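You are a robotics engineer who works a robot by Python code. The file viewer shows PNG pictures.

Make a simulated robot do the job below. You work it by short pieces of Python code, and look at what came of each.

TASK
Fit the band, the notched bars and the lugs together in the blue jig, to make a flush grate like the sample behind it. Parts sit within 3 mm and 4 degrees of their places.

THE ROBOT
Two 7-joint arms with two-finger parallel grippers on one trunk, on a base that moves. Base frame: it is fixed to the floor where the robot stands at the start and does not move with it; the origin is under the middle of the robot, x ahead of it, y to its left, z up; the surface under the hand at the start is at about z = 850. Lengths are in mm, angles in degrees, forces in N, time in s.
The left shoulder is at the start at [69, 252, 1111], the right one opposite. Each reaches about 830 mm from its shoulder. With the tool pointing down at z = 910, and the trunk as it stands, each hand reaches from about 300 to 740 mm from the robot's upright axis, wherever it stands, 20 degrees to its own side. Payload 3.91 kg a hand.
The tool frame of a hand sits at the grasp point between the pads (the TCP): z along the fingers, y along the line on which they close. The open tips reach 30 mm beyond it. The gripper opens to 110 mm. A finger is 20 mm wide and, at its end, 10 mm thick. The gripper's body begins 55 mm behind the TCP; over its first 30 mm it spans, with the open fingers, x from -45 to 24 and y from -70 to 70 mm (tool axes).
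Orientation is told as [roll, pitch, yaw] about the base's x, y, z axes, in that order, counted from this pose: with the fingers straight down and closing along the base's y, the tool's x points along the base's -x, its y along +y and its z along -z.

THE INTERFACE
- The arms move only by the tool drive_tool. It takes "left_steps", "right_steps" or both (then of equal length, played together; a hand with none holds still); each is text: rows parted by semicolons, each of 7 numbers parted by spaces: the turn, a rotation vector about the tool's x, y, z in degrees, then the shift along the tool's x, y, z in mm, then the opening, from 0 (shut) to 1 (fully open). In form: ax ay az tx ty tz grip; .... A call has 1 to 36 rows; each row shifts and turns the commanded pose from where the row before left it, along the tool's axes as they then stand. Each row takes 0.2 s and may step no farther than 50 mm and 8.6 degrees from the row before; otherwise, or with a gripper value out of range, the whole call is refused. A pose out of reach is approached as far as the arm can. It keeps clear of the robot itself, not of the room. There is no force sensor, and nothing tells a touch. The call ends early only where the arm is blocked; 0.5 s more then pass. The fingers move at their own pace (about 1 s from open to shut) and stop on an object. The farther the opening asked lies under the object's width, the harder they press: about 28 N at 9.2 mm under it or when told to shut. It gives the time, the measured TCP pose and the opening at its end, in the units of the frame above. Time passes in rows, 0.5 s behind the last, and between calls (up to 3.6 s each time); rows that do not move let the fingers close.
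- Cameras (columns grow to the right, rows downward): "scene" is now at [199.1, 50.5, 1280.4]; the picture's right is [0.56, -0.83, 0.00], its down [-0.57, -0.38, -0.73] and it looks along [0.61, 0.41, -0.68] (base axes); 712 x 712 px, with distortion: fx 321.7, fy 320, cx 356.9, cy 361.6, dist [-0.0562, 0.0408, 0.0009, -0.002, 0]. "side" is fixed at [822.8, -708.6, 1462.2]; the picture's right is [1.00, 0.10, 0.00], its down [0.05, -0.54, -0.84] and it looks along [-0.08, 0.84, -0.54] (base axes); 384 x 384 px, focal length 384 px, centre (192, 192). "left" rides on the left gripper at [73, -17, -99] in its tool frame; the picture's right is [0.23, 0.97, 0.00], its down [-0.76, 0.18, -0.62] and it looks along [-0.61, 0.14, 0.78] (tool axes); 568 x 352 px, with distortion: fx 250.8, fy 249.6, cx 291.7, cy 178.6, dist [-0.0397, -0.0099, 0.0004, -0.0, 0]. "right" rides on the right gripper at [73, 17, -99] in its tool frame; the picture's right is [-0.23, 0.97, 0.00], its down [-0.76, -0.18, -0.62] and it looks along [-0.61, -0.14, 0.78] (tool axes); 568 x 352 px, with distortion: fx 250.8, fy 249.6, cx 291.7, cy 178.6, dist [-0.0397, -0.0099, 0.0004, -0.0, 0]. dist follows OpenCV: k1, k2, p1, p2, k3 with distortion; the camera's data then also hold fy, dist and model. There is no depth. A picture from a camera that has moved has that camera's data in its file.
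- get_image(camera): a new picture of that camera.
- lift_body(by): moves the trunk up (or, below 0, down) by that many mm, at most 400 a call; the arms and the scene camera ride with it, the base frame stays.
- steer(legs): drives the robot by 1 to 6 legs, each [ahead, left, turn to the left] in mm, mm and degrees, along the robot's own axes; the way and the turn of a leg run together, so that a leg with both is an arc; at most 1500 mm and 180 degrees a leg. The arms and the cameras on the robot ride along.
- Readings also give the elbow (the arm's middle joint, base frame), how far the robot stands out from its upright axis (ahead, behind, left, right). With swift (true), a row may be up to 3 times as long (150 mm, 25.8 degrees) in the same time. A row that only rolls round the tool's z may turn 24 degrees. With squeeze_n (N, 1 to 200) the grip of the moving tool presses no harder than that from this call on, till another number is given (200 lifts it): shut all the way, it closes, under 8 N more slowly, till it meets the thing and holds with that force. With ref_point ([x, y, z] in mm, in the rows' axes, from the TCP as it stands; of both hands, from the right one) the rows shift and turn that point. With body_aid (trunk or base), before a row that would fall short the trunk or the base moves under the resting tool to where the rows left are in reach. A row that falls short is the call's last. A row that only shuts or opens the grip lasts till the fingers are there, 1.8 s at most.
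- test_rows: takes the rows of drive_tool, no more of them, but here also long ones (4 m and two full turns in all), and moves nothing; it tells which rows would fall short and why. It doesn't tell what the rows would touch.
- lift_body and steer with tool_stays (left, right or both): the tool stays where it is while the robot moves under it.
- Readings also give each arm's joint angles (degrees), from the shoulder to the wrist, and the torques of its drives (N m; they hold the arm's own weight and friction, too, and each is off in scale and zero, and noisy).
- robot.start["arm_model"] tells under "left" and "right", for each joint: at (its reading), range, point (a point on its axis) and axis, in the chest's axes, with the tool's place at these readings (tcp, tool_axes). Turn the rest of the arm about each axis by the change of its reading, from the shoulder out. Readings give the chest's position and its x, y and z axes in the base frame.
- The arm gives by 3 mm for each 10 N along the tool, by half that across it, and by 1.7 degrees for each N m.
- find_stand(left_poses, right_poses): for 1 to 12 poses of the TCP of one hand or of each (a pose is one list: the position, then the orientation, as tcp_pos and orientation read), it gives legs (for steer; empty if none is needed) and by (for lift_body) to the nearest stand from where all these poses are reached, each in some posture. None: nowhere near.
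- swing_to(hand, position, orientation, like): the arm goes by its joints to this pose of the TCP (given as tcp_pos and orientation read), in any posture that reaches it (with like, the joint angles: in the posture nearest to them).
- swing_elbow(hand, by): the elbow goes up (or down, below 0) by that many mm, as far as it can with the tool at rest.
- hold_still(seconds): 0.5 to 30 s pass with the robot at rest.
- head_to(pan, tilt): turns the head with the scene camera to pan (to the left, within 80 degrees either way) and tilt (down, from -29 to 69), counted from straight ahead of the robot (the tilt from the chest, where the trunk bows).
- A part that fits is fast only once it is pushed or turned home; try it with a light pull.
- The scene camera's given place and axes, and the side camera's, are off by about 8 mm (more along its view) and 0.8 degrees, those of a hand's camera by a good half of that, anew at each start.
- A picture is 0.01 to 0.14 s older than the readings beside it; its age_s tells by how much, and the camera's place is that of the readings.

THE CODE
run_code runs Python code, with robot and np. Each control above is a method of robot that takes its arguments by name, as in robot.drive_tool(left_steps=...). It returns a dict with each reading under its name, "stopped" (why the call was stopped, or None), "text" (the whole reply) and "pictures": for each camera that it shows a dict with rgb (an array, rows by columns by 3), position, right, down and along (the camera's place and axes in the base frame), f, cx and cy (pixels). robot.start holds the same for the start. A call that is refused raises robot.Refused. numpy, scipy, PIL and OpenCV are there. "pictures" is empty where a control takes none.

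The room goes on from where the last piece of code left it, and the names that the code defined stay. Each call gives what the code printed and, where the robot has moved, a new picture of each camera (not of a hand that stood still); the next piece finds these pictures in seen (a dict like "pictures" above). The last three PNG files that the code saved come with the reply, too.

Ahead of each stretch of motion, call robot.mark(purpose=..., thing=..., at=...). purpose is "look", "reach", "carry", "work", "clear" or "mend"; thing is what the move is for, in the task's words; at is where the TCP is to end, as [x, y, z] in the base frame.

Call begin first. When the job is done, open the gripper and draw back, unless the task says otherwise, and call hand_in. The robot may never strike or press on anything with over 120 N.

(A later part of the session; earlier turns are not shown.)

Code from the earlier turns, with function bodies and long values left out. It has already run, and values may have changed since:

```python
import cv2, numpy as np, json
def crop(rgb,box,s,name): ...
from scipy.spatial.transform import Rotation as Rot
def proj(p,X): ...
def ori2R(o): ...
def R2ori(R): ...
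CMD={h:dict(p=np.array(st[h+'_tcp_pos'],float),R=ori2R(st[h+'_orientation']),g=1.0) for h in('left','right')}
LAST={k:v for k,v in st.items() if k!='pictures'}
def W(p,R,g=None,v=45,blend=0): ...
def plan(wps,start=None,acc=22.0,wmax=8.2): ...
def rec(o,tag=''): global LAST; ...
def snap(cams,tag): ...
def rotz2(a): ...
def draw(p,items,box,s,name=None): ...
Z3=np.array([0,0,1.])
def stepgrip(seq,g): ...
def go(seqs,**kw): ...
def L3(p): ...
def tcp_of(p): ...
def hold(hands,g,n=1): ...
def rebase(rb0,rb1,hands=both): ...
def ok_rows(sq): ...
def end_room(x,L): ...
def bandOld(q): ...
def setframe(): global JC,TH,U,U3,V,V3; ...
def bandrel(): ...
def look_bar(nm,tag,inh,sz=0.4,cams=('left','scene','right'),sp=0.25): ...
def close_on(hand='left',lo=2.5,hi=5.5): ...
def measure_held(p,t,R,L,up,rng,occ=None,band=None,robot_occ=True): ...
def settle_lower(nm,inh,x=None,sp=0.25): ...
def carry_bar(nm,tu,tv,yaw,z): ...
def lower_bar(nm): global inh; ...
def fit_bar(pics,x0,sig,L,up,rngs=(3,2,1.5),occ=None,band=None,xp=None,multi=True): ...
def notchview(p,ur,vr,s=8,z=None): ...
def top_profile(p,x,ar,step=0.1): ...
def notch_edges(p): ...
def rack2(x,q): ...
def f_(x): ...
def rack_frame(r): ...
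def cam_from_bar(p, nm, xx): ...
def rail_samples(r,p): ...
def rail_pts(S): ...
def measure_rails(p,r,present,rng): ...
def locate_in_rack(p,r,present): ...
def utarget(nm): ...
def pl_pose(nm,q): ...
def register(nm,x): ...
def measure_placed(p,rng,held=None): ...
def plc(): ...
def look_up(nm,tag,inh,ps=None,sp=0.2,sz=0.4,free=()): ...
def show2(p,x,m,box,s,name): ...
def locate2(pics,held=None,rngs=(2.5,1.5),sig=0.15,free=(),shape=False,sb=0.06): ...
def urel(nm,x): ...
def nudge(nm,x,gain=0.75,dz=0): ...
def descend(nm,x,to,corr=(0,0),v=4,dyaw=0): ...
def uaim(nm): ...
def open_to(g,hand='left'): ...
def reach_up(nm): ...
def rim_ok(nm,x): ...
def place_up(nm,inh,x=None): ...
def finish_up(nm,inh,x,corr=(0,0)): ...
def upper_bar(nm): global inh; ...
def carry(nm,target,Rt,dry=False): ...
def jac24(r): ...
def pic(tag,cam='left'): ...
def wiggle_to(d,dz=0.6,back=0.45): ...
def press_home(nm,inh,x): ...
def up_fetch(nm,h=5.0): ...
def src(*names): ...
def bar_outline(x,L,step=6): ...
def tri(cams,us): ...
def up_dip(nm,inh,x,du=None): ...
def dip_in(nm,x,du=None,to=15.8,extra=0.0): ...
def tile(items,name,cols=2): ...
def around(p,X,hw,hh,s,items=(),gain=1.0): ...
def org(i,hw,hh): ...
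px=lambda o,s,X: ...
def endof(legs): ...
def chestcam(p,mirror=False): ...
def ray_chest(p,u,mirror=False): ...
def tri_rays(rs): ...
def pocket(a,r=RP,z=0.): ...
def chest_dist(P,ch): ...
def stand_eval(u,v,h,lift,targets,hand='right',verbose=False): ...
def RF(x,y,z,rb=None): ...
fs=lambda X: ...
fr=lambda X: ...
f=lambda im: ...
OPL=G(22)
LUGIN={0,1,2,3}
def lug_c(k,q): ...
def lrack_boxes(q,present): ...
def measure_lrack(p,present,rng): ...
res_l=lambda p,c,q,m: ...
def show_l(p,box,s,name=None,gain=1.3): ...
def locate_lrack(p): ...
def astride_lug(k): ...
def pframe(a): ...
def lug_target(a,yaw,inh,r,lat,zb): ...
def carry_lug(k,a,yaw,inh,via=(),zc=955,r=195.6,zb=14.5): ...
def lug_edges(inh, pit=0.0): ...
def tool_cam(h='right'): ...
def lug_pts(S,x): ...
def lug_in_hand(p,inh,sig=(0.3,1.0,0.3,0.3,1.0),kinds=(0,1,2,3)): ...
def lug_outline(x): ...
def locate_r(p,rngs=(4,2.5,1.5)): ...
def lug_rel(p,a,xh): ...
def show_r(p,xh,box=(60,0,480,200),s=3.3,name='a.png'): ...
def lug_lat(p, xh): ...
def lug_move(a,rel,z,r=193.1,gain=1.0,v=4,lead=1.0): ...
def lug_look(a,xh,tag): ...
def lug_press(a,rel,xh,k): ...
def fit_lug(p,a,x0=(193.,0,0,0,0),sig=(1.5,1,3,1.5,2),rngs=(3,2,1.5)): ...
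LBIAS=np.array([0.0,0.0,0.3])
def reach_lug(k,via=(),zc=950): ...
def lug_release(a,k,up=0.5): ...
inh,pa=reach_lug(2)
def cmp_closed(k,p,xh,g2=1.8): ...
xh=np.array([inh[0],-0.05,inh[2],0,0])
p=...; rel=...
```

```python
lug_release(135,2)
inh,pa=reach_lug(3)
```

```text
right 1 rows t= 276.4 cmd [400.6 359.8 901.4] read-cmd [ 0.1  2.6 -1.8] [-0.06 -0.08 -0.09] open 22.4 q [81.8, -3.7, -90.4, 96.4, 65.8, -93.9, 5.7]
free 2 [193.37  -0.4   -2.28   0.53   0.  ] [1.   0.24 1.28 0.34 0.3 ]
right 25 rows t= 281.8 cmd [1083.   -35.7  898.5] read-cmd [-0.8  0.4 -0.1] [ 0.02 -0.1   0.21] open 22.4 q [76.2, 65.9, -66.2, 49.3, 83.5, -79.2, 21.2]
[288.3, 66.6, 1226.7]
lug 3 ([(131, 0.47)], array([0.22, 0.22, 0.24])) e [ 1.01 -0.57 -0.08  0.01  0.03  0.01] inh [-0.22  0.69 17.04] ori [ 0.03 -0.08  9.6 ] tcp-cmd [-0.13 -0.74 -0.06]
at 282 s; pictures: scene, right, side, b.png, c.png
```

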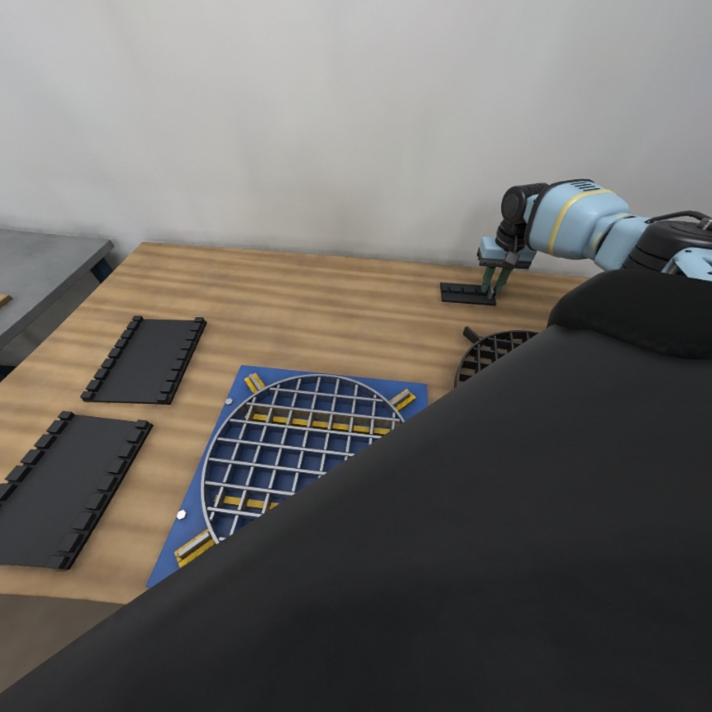

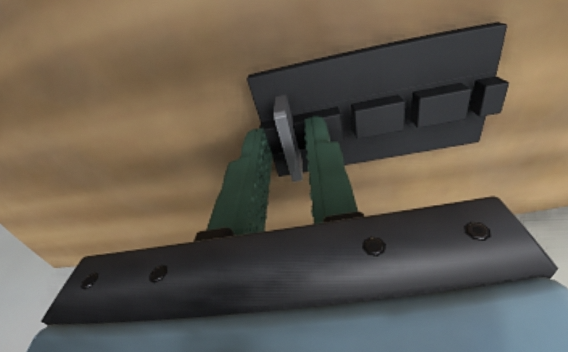

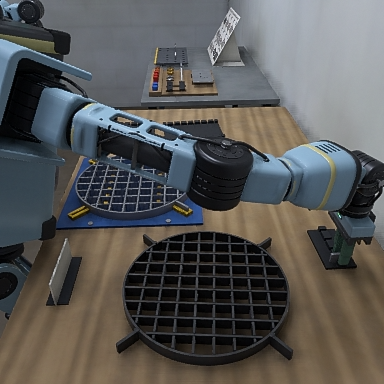

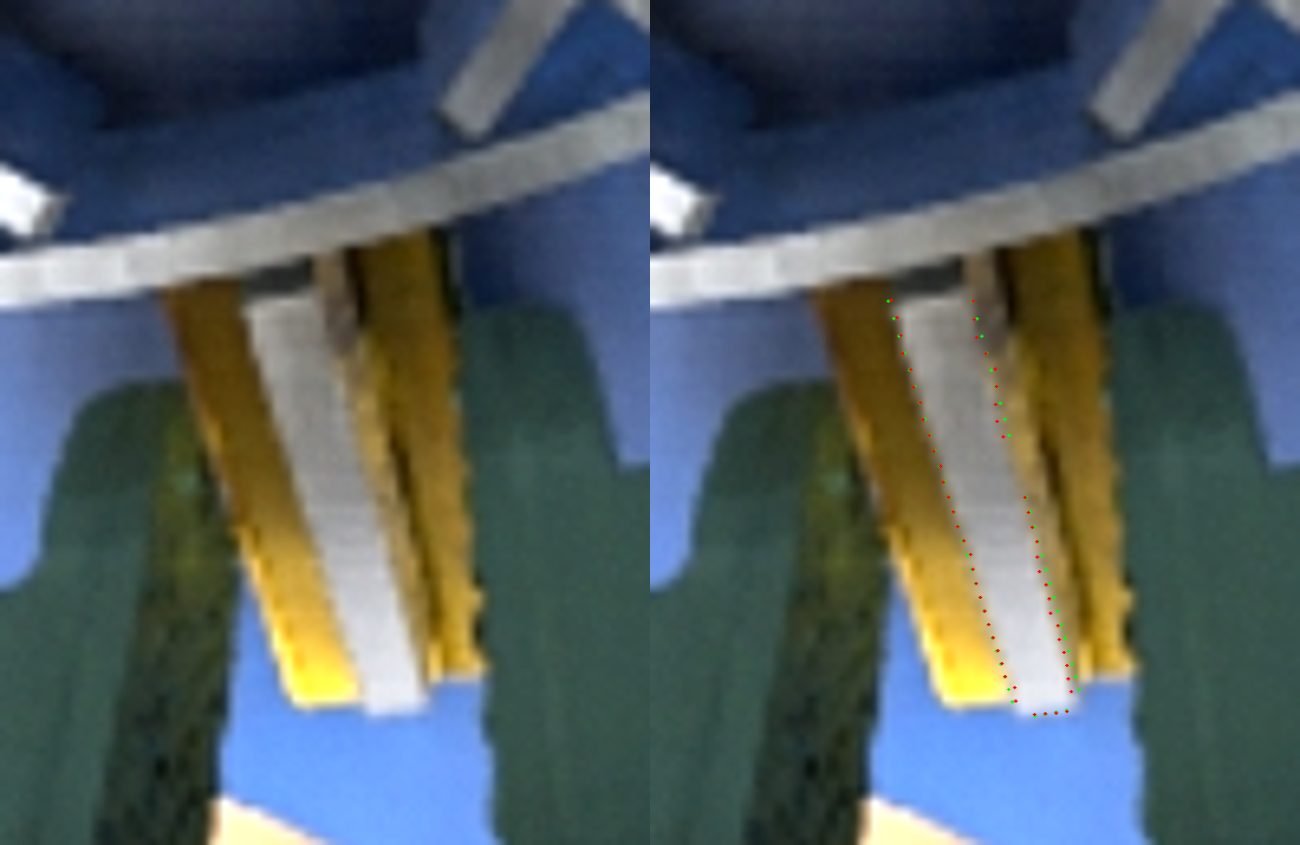

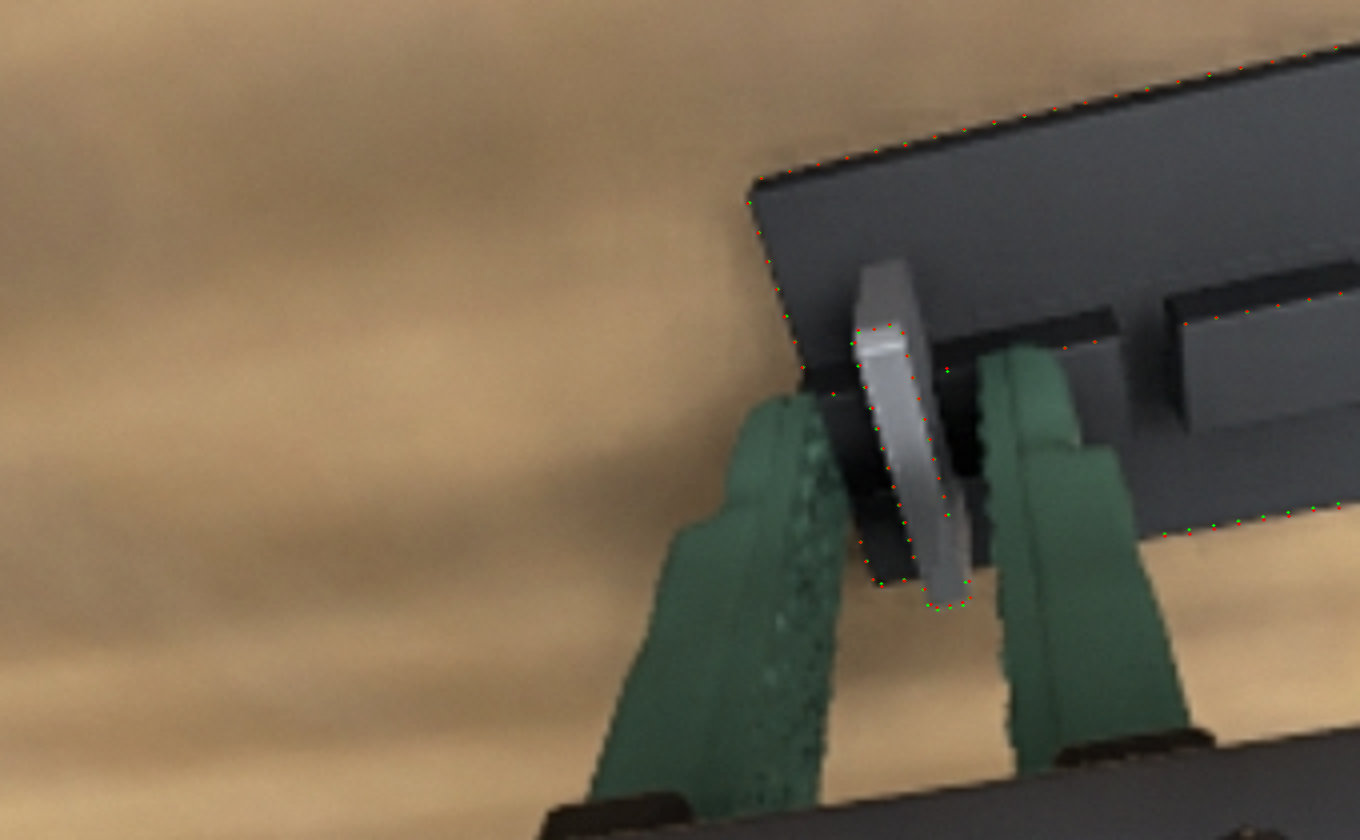

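```python
a=225; leg=[-280.,60.,0.]; rb0=list(LAST['robot x, y, heading']); dW=np.r_[rotz2(rb0[2])@leg[:2],0]
tgt,Rt=lug_target(a,45,inh,195.6,0,15.5); trav=np.r_[(tgt-dW)[:2],960.]
p0,Ra=CMD['right']['p'].copy()+CMD['right']['R']@[0,0.6,0],CMD['right']['R'].copy()
sq=plan({'right':[W(np.r_[p0[:2],958],Ra,v=25,blend=20),W(trav,Rt)]},start={'right':dict(p=p0,R=Ra,g=0.)}); sq['right']=stepgrip(sq['right'],0.); ok_rows(sq)
o=go({'right':[(p0,Ra,0.)]})
if o['right_opening']>7.5: o=go(hold(['right'],0.,1))
assert 4<o['right_opening']<7.5
snap(['right'],'closedlug3')
robot.mark(purpose='carry',thing='lug',at=L3(lug_target(a,45,inh,193,0,0)[0])); o=go(sq); LUGIN.discard(3)
assert not o['stopped'] and 4<o['right_opening']<7.5
rb0=list(LAST['robot x, y, heading']); o=rec(robot.steer(legs=[leg])); print(o['text'],o['stopped'])
rb1=list(LAST['robot x, y, heading']); rebase(rb0,rb1)
S=snap(('right','scene','side','left'),'standD'); p=S['right']; print(locate_r(p)); xh=np.array([inh[0],-0.05,inh[2],0,0])
print('rel',lug_rel(p,a,xh),'tcp-cmd',tcp_of(p)[0]-CMD['right']['p'],R2ori(tcp_of(p)[1]),R2ori(CMD['right']['R']),p['e']); show_r(p,xh); cmp_closed(3,p,xh)
```

```text
right 1 rows t= 282.3 cmd [1082.9  -35.1  898.5] read-cmd [-1.   0.7  0.6] [ 0.02 -0.1   0.21] open 5.1 q [76.2, 65.9, -66.1, 49.5, 83.4, -79.2, 21.4]
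right 16 rows t= 286.0 cmd [664.5 259.9 960. ] read-cmd [-1.9  1.2 -0.2] [-0.16 -0.38 -0.17] open 5.1 q [82.6, 39.1, -74.1, 116.0, 73.4, -98.4, 69.7]
time: 288.3
left_tcp_pos: [-45.9, 423.0, 1098.9]
left_orientation: [0.0, 0.1, 34.3]
left_opening: 16.8
left_joint angles: [72.4, 85.9, -41.2, 123.8, 96.5, -103.7, 22.9]
left_joint torques: [8.35, 7.18, 6.61, -1.12, -0.15, -0.04, 0.06]
left_elbow: [-330.1, 332.5, 1215.0]
right_tcp_pos: [440.0, 95.3, 961.0]
right_orientation: [-0.3, -0.1, 52.5]
right_opening: 5.1
right_joint angles: [82.6, 39.2, -74.1, 116.0, 73.4, -98.4, 69.6]
right_joint torques: [18.07, -0.05, 5.88, 3.38, -0.02, 0.17, -0.06]
right_elbow: [578.6, -179.0, 1113.9]
trunk travel left (down, up): [-474.0, 41.0]
robot x, y, heading: [55.4, -110.5, 48.9]
stands out: [453.0, 280.0, 652.0, 510.0]
chest position: [64.9, -98.9, 1224.5]
chest axes: [[0.6277, 0.725, -0.2835], [-0.756, 0.6546, -0.0002], [0.1854, 0.2144, 0.959]]
head pan, tilt: [-35.1, 51.9] None
([(557, 0.36)], array([0.24, 0.25, 0.24]))
rel [187.48  -1.02  60.25  -0.38  -0.15] tcp-cmd [-0.3   0.09  0.21] [-0.22 -0.15 52.49] [ 0.    0.   52.57] [-0.26 -0.56 -0.46  0.03  0.03 -0.02]
closed lat [np.float64(-0.42), np.float64(0.05), np.float64(-0.28)]
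at 288 s; pictures: scene, right, left, side, a.png, c.png
```

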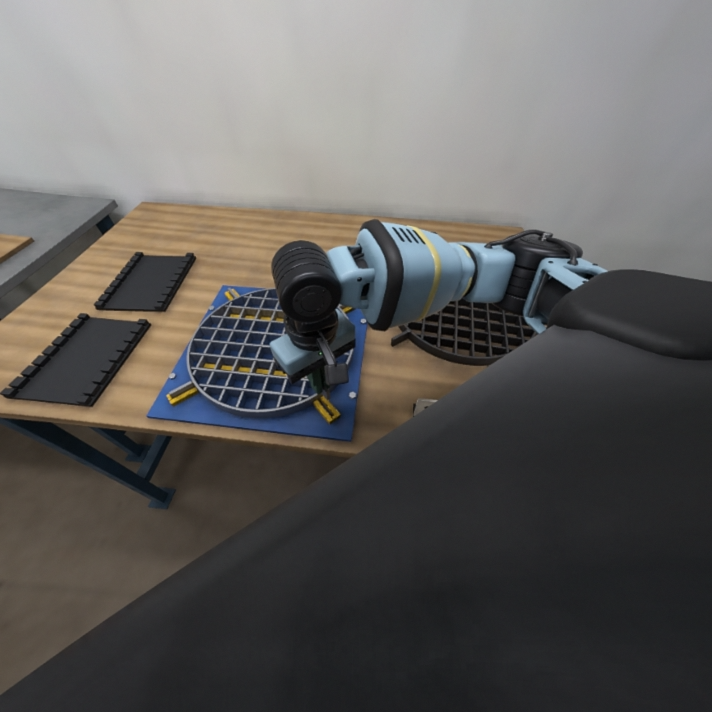

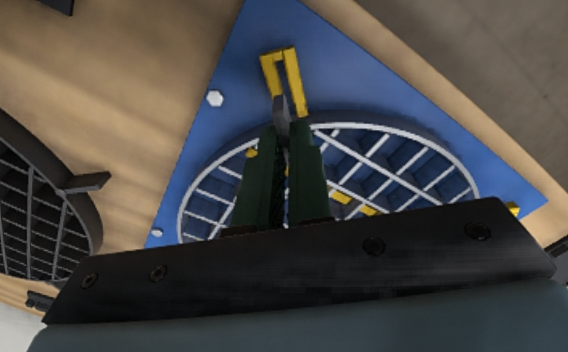

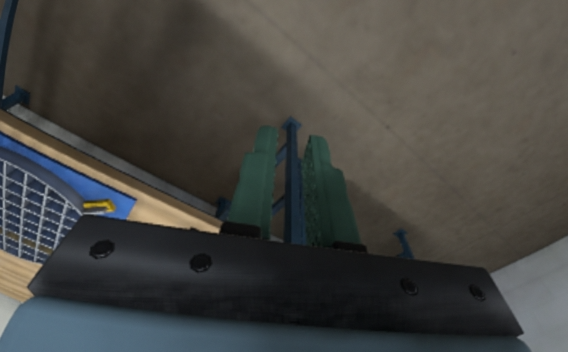

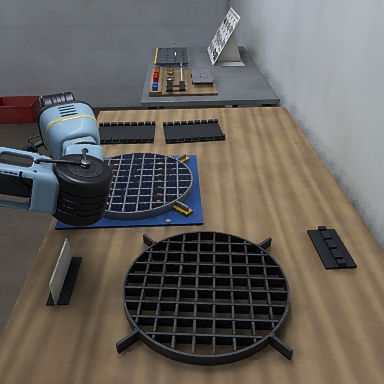

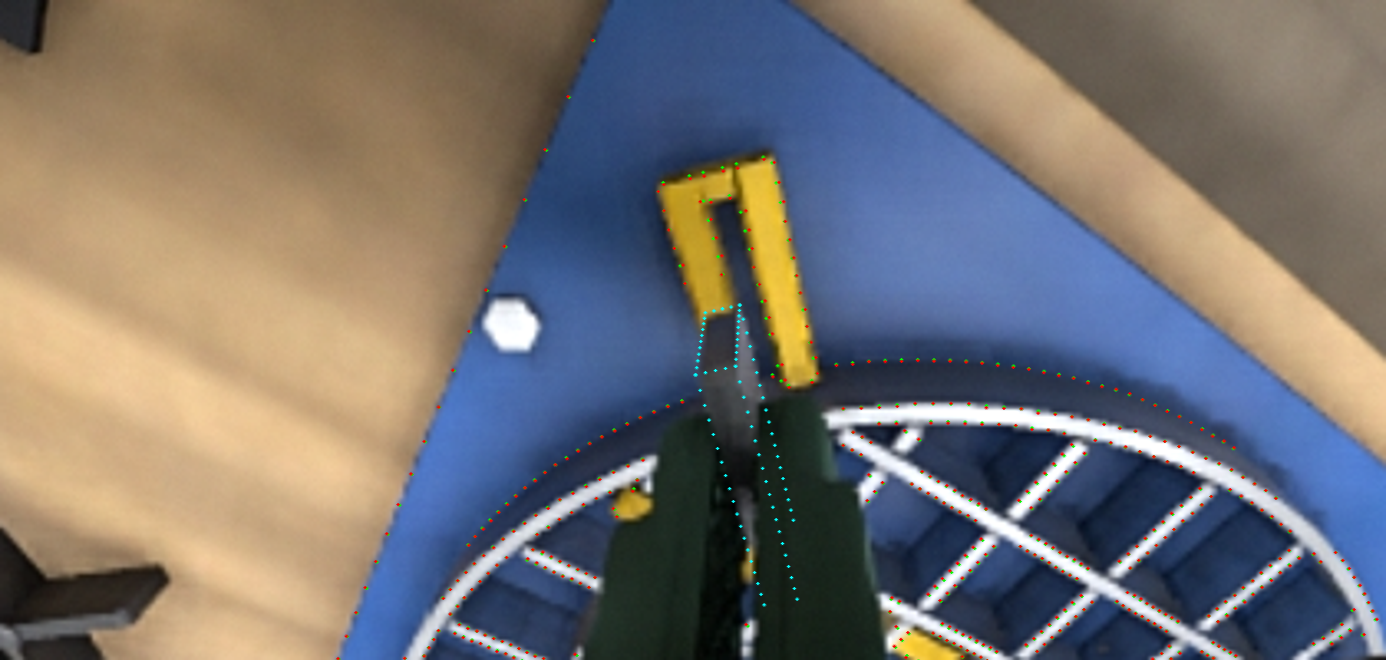

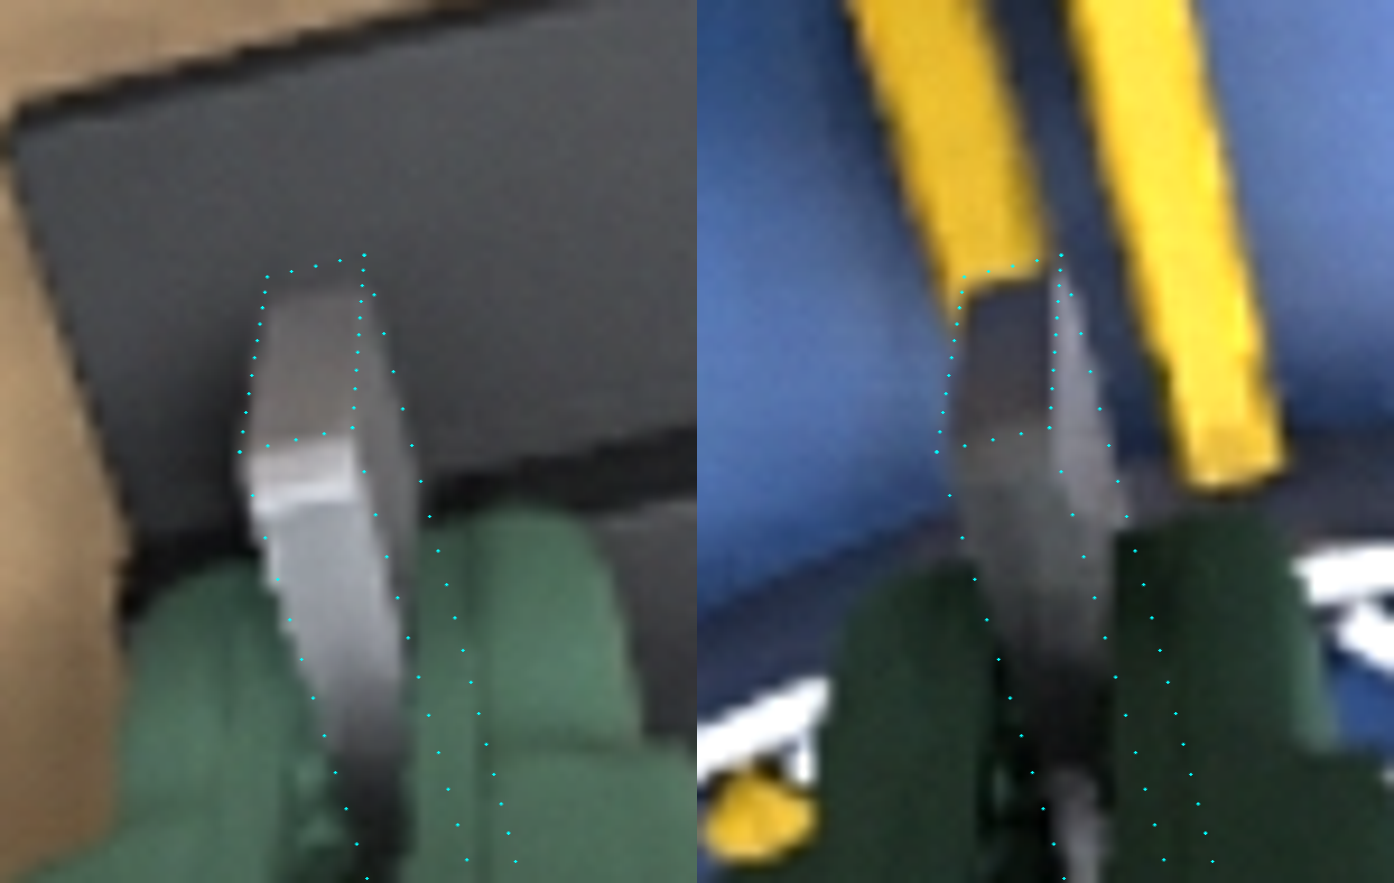

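```python
rel=lug_rel(p,a,xh); er,et=pframe(a); p0,Ra=CMD['right']['p'].copy(),CMD['right']['R'].copy(); d=(194.8-rel[0])*er-rel[1]*et
Rn=Rot.from_euler('z',-rel[3]*0.7,degrees=True).as_matrix()@Ra
sq=plan({'right':[W(p0+d-22*Z3,Rn,v=15,blend=8),W(p0+d-(rel[2]-15.0)*Z3,Rn,v=12)]},acc=12); sq['right']=stepgrip(sq['right'],0.); ok_rows(sq); go(sq)
rel,p=lug_look(a,xh,'hoverP3')
```

```text
right 5 rows t= 289.6 cmd [436.7  87.7 914.7] read-cmd [-0.1  1.3 -1.2] [-0.1  -0.3  -0.34] open 5.1 q [78.0, 39.5, -76.8, 115.1, 67.8, -94.3, 68.8]
hoverP3 ([(224, 0.44)], array([0.26, 0.24, 0.29])) rel r,lat,z,yaw,pitch [194.13  -0.42  13.84  -0.39  -0.13] tcp-cmd [-0.24  0.9  -0.95] lat in hand [np.float64(0.09), np.float64(-0.01), np.float64(0.13)]
at 290 s; pictures: scene, right, side, a.png, b.png
```

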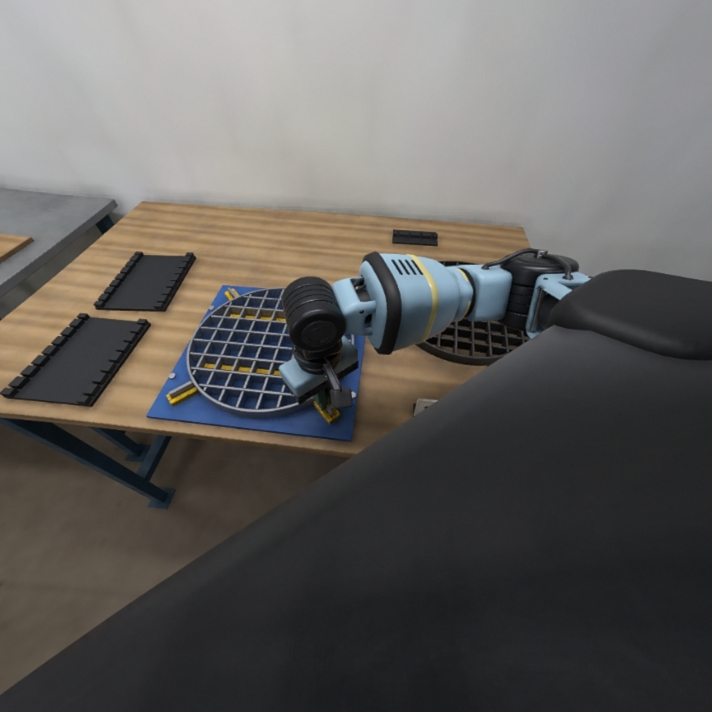

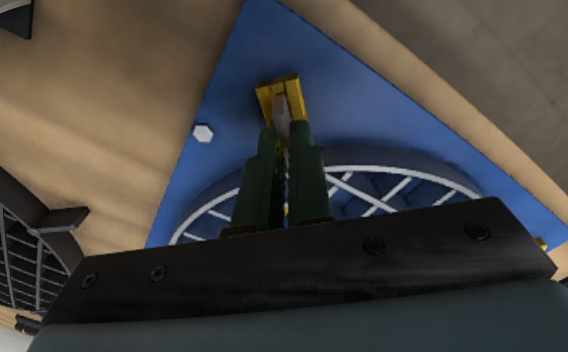

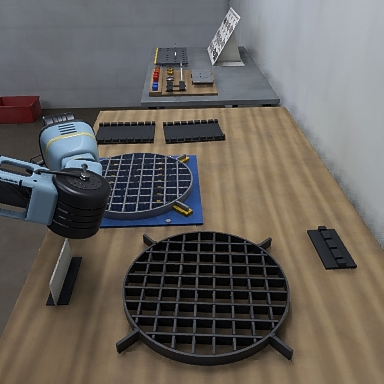

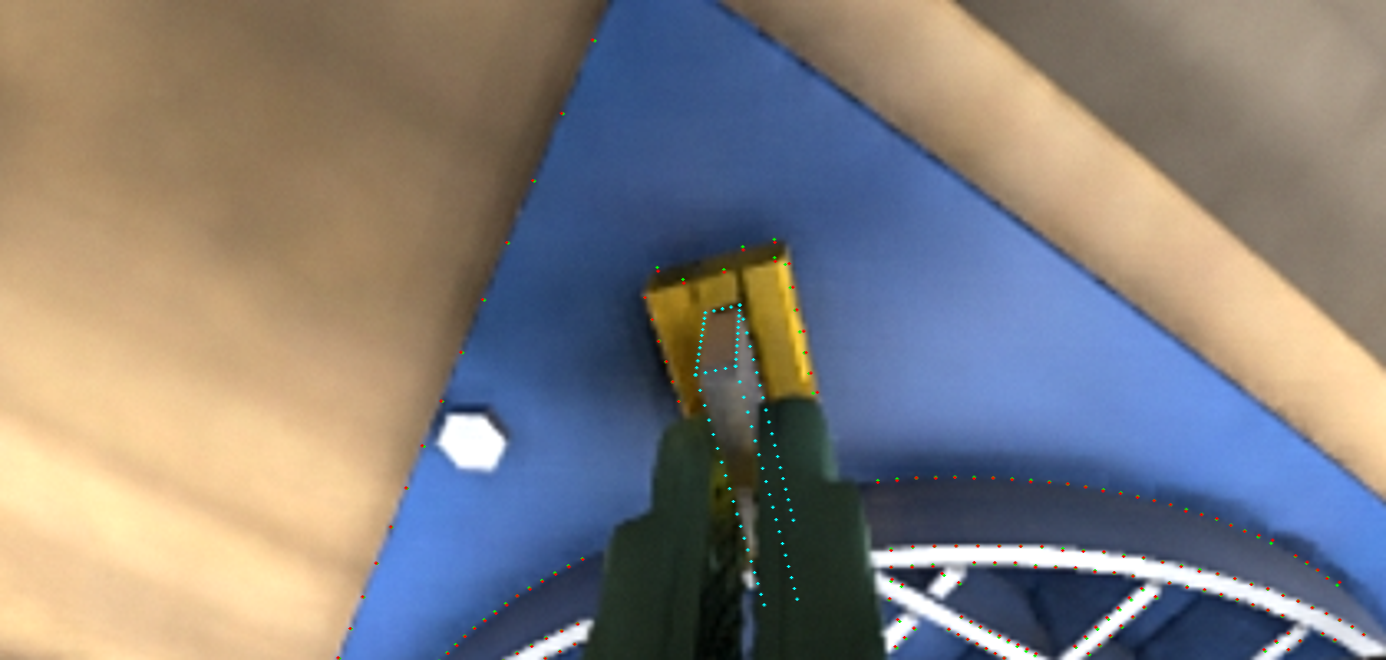

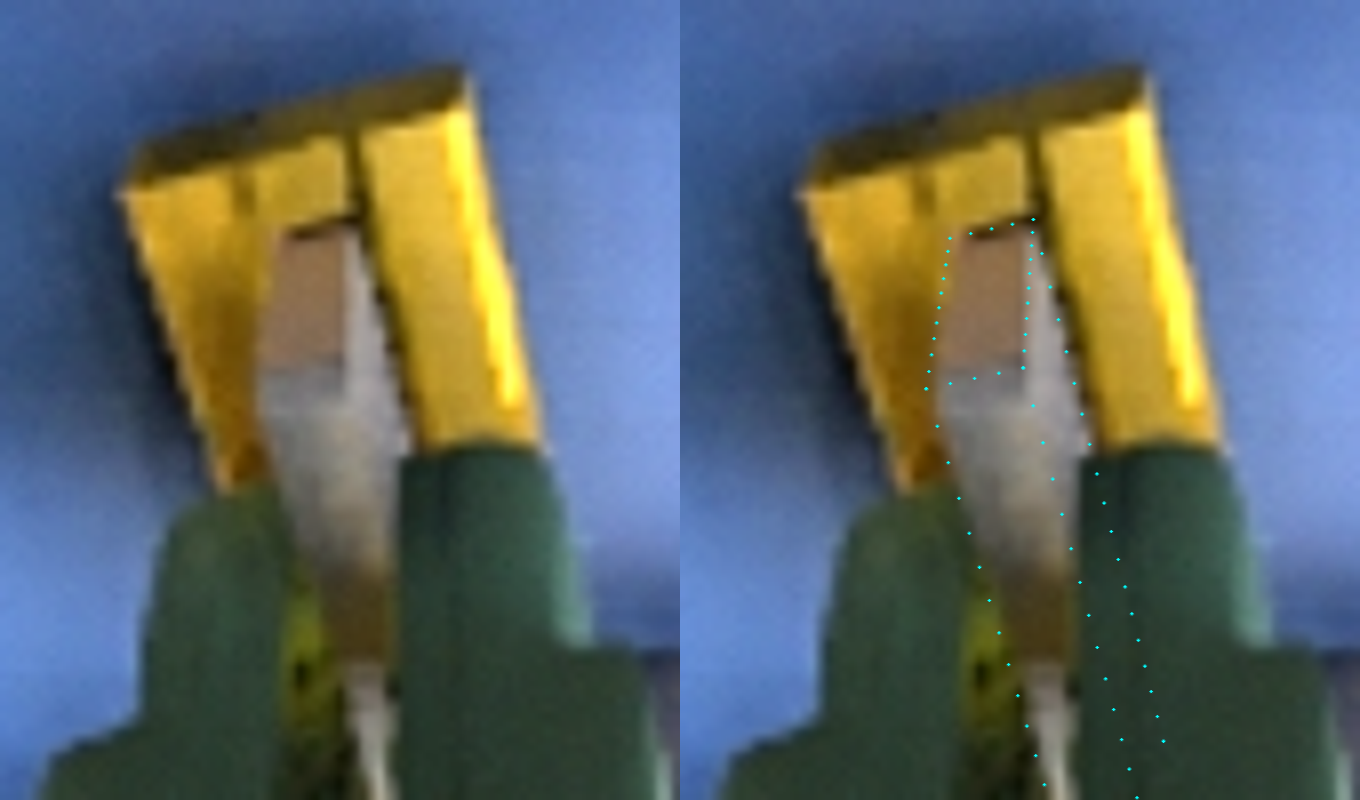

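```python
xh[2]+=1.0; rel=lug_rel(p,a,xh)
lug_move(a,rel,6.5,r=192.8,lead=0.5)
rel,p=lug_look(a,xh,'halfP3')
if rel[2]<7.8 and abs(rel[1])<0.8 and abs(rel[0]-192.8)<1.0: rel,p=lug_press(a,rel,xh,3)
```

```text
right 3 rows t= 290.6 cmd [437.8  88.5 908.4] read-cmd [ 0.3  0.7 -1.7] [-0.1  -0.3  -0.32] open 5.1 q [77.5, 39.4, -77.1, 114.4, 67.2, -93.6, 67.8]
halfP3 ([(220, 0.4)], array([0.26, 0.24, 0.3 ])) rel r,lat,z,yaw,pitch [193.1    0.03   6.9    0.07  -0.1 ] tcp-cmd [-0.39  0.67 -0.55] lat in hand [np.float64(-0.12), np.float64(0.12), np.float64(0.1)]
right 3 rows t= 291.6 cmd [437.8  88.5 900.6] read-cmd [0.6 3.  1.8] [-0.02 -0.36 -0.33] open 5.1 q [76.9, 39.3, -77.4, 113.9, 66.4, -93.0, 67.6]
downP3 ([(192, 0.43)], array([0.27, 0.24, 0.29])) rel r,lat,z,yaw,pitch [192.57   0.01   0.93   0.06  -0.19] tcp-cmd [-0.12  1.03  1.28] lat in hand [np.float64(-0.08), np.float64(0.05), np.float64(-0.31)]
at 292 s; pictures: scene, right, side, a.png, b.png
```

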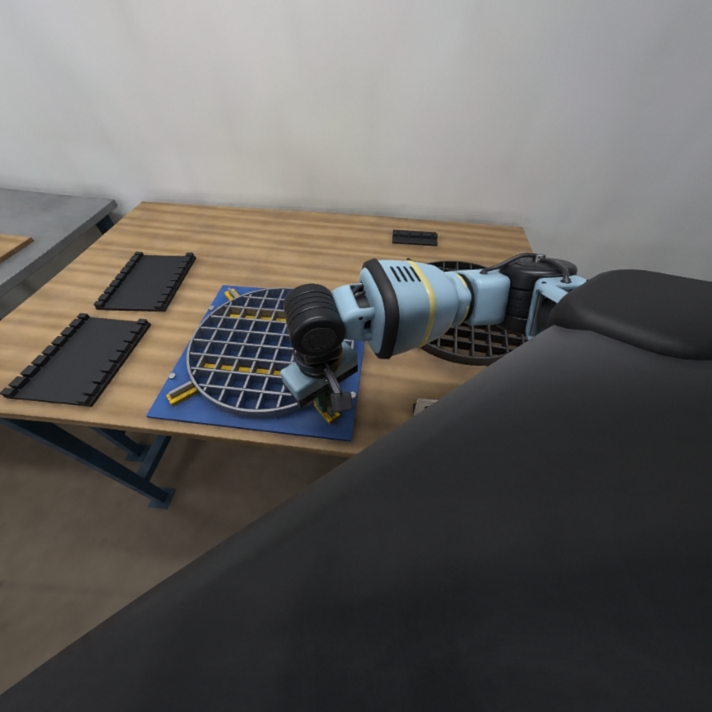

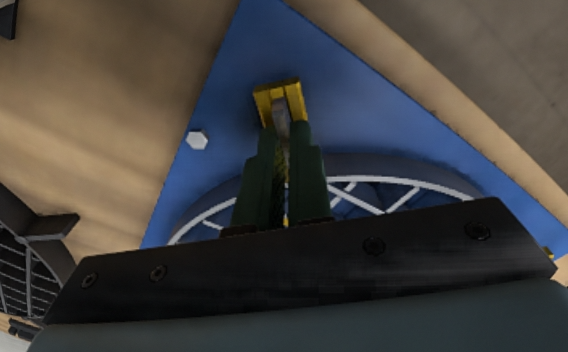

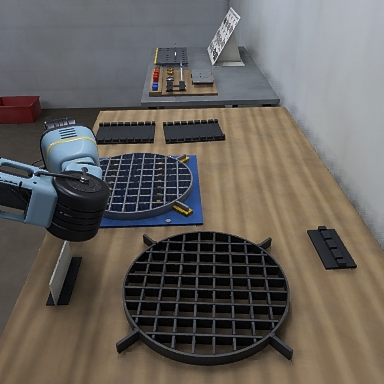

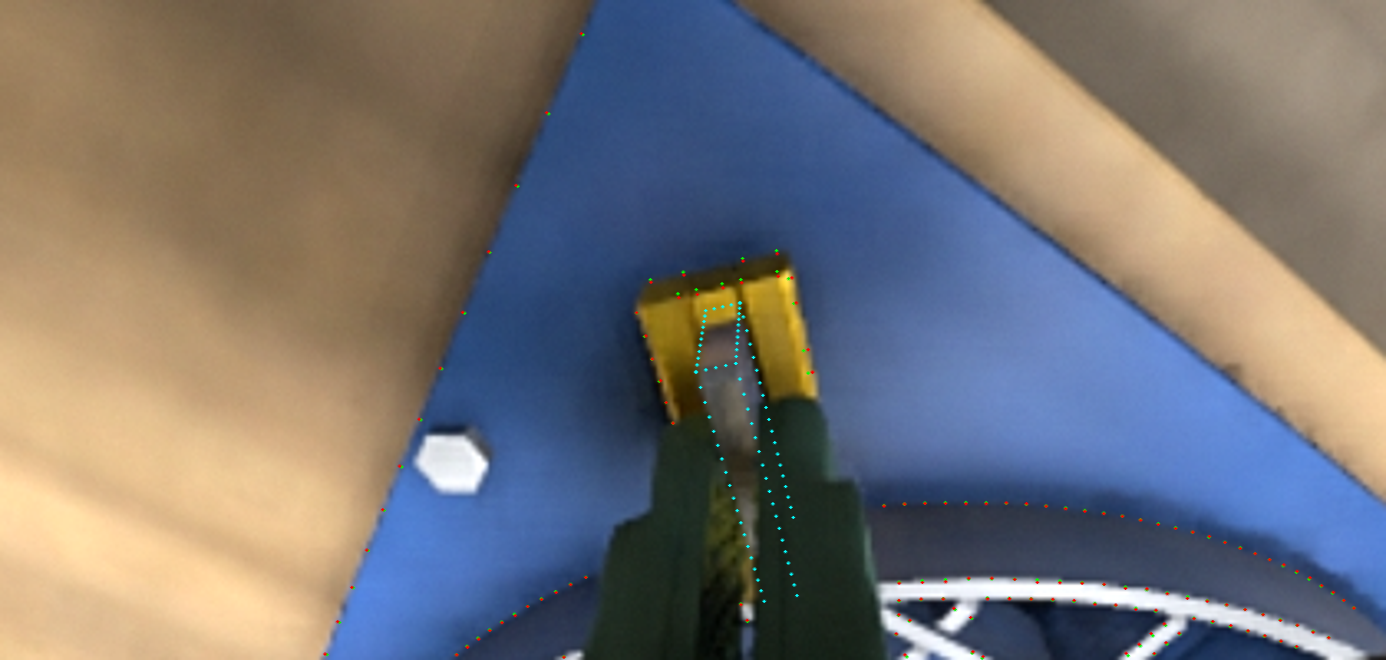

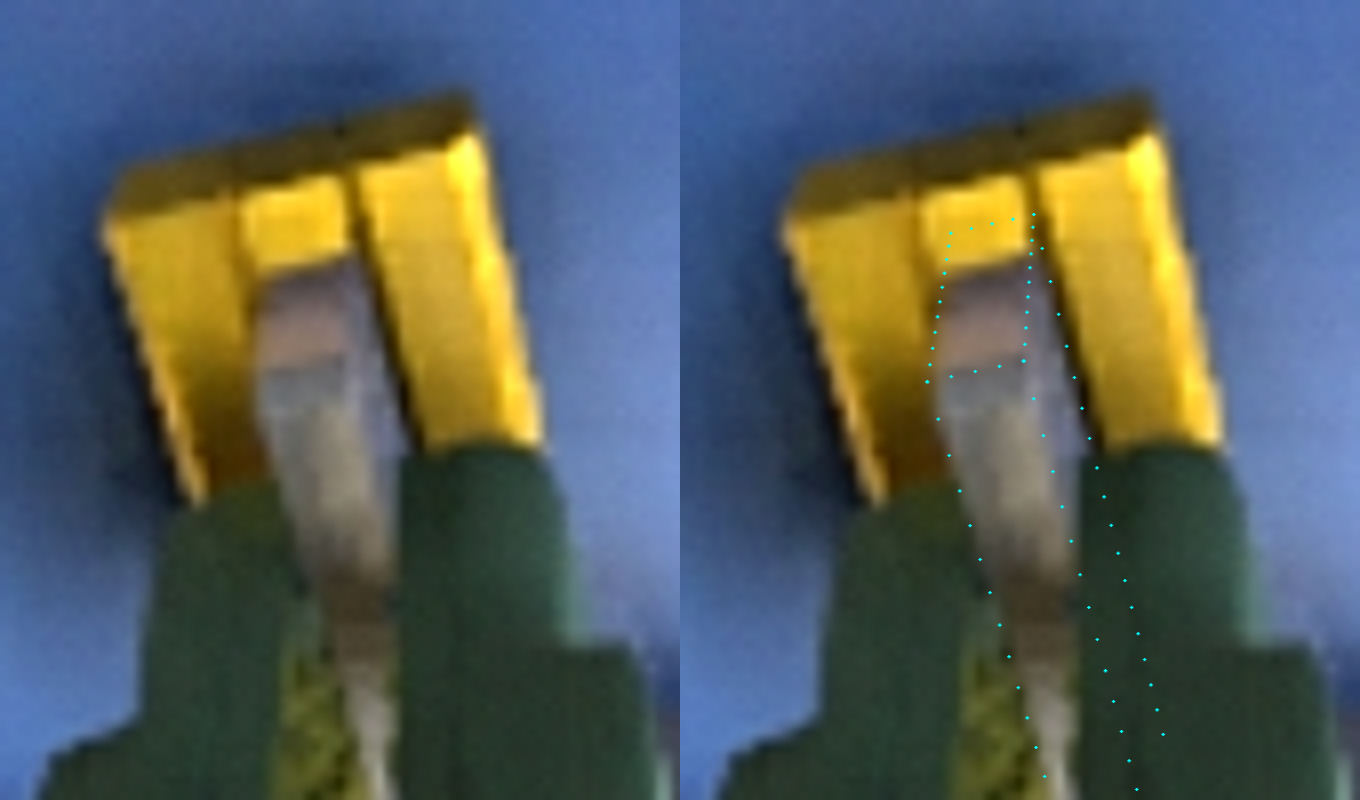

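```python
lug_release(a,3,up=1.5)
p0,Ra=CMD['right']['p'].copy(),CMD['right']['R'].copy(); rest=np.array([540,-125,1045.]); Rr_=ori2R([0,0,100])
sq=plan({'right':[W(np.r_[p0[:2],965],Ra,v=28,blend=22),W(rest,Rr_)]}); sq['right']=stepgrip(sq['right'],OPL)
sq['right']=[(p_,R_,OPL if i<4 else 1.0) for i,(p_,R_,g_) in enumerate(sq['right'])]; ok_rows(sq)
robot.mark(purpose='clear',thing='lug',at=L3(rest)); o=go(sq)
S=snap(('scene','right','side','left'),'final')
crop(S['scene']['rgb'],(135,270,385,450),5.6,'a.png'); crop(S['side']['rgb'],(45,140,215,235),8,'c.png')
```

```text
right 1 rows t= 292.2 cmd [437.8  89.2 902.1] read-cmd [0.5 2.3 0.1] [-0.02 -0.36 -0.23] open 22.2 q [76.9, 39.3, -77.4, 114.0, 66.4, -93.0, 67.6]
free 3 [192.84   0.18  -1.2    0.2   -0.01] [0.78 0.19 1.01 0.28 0.3 ]
right 11 rows t= 294.8 cmd [ 540. -125. 1045.] read-cmd [-1.5  1.   0.9] [-0.13 -0.43  0.1 ] open 109.7 q [83.0, 87.2, -62.4, 135.7, 91.8, -94.0, -2.6]
at 295 s; pictures: scene, right, side, b.png, a.png, c.png
```

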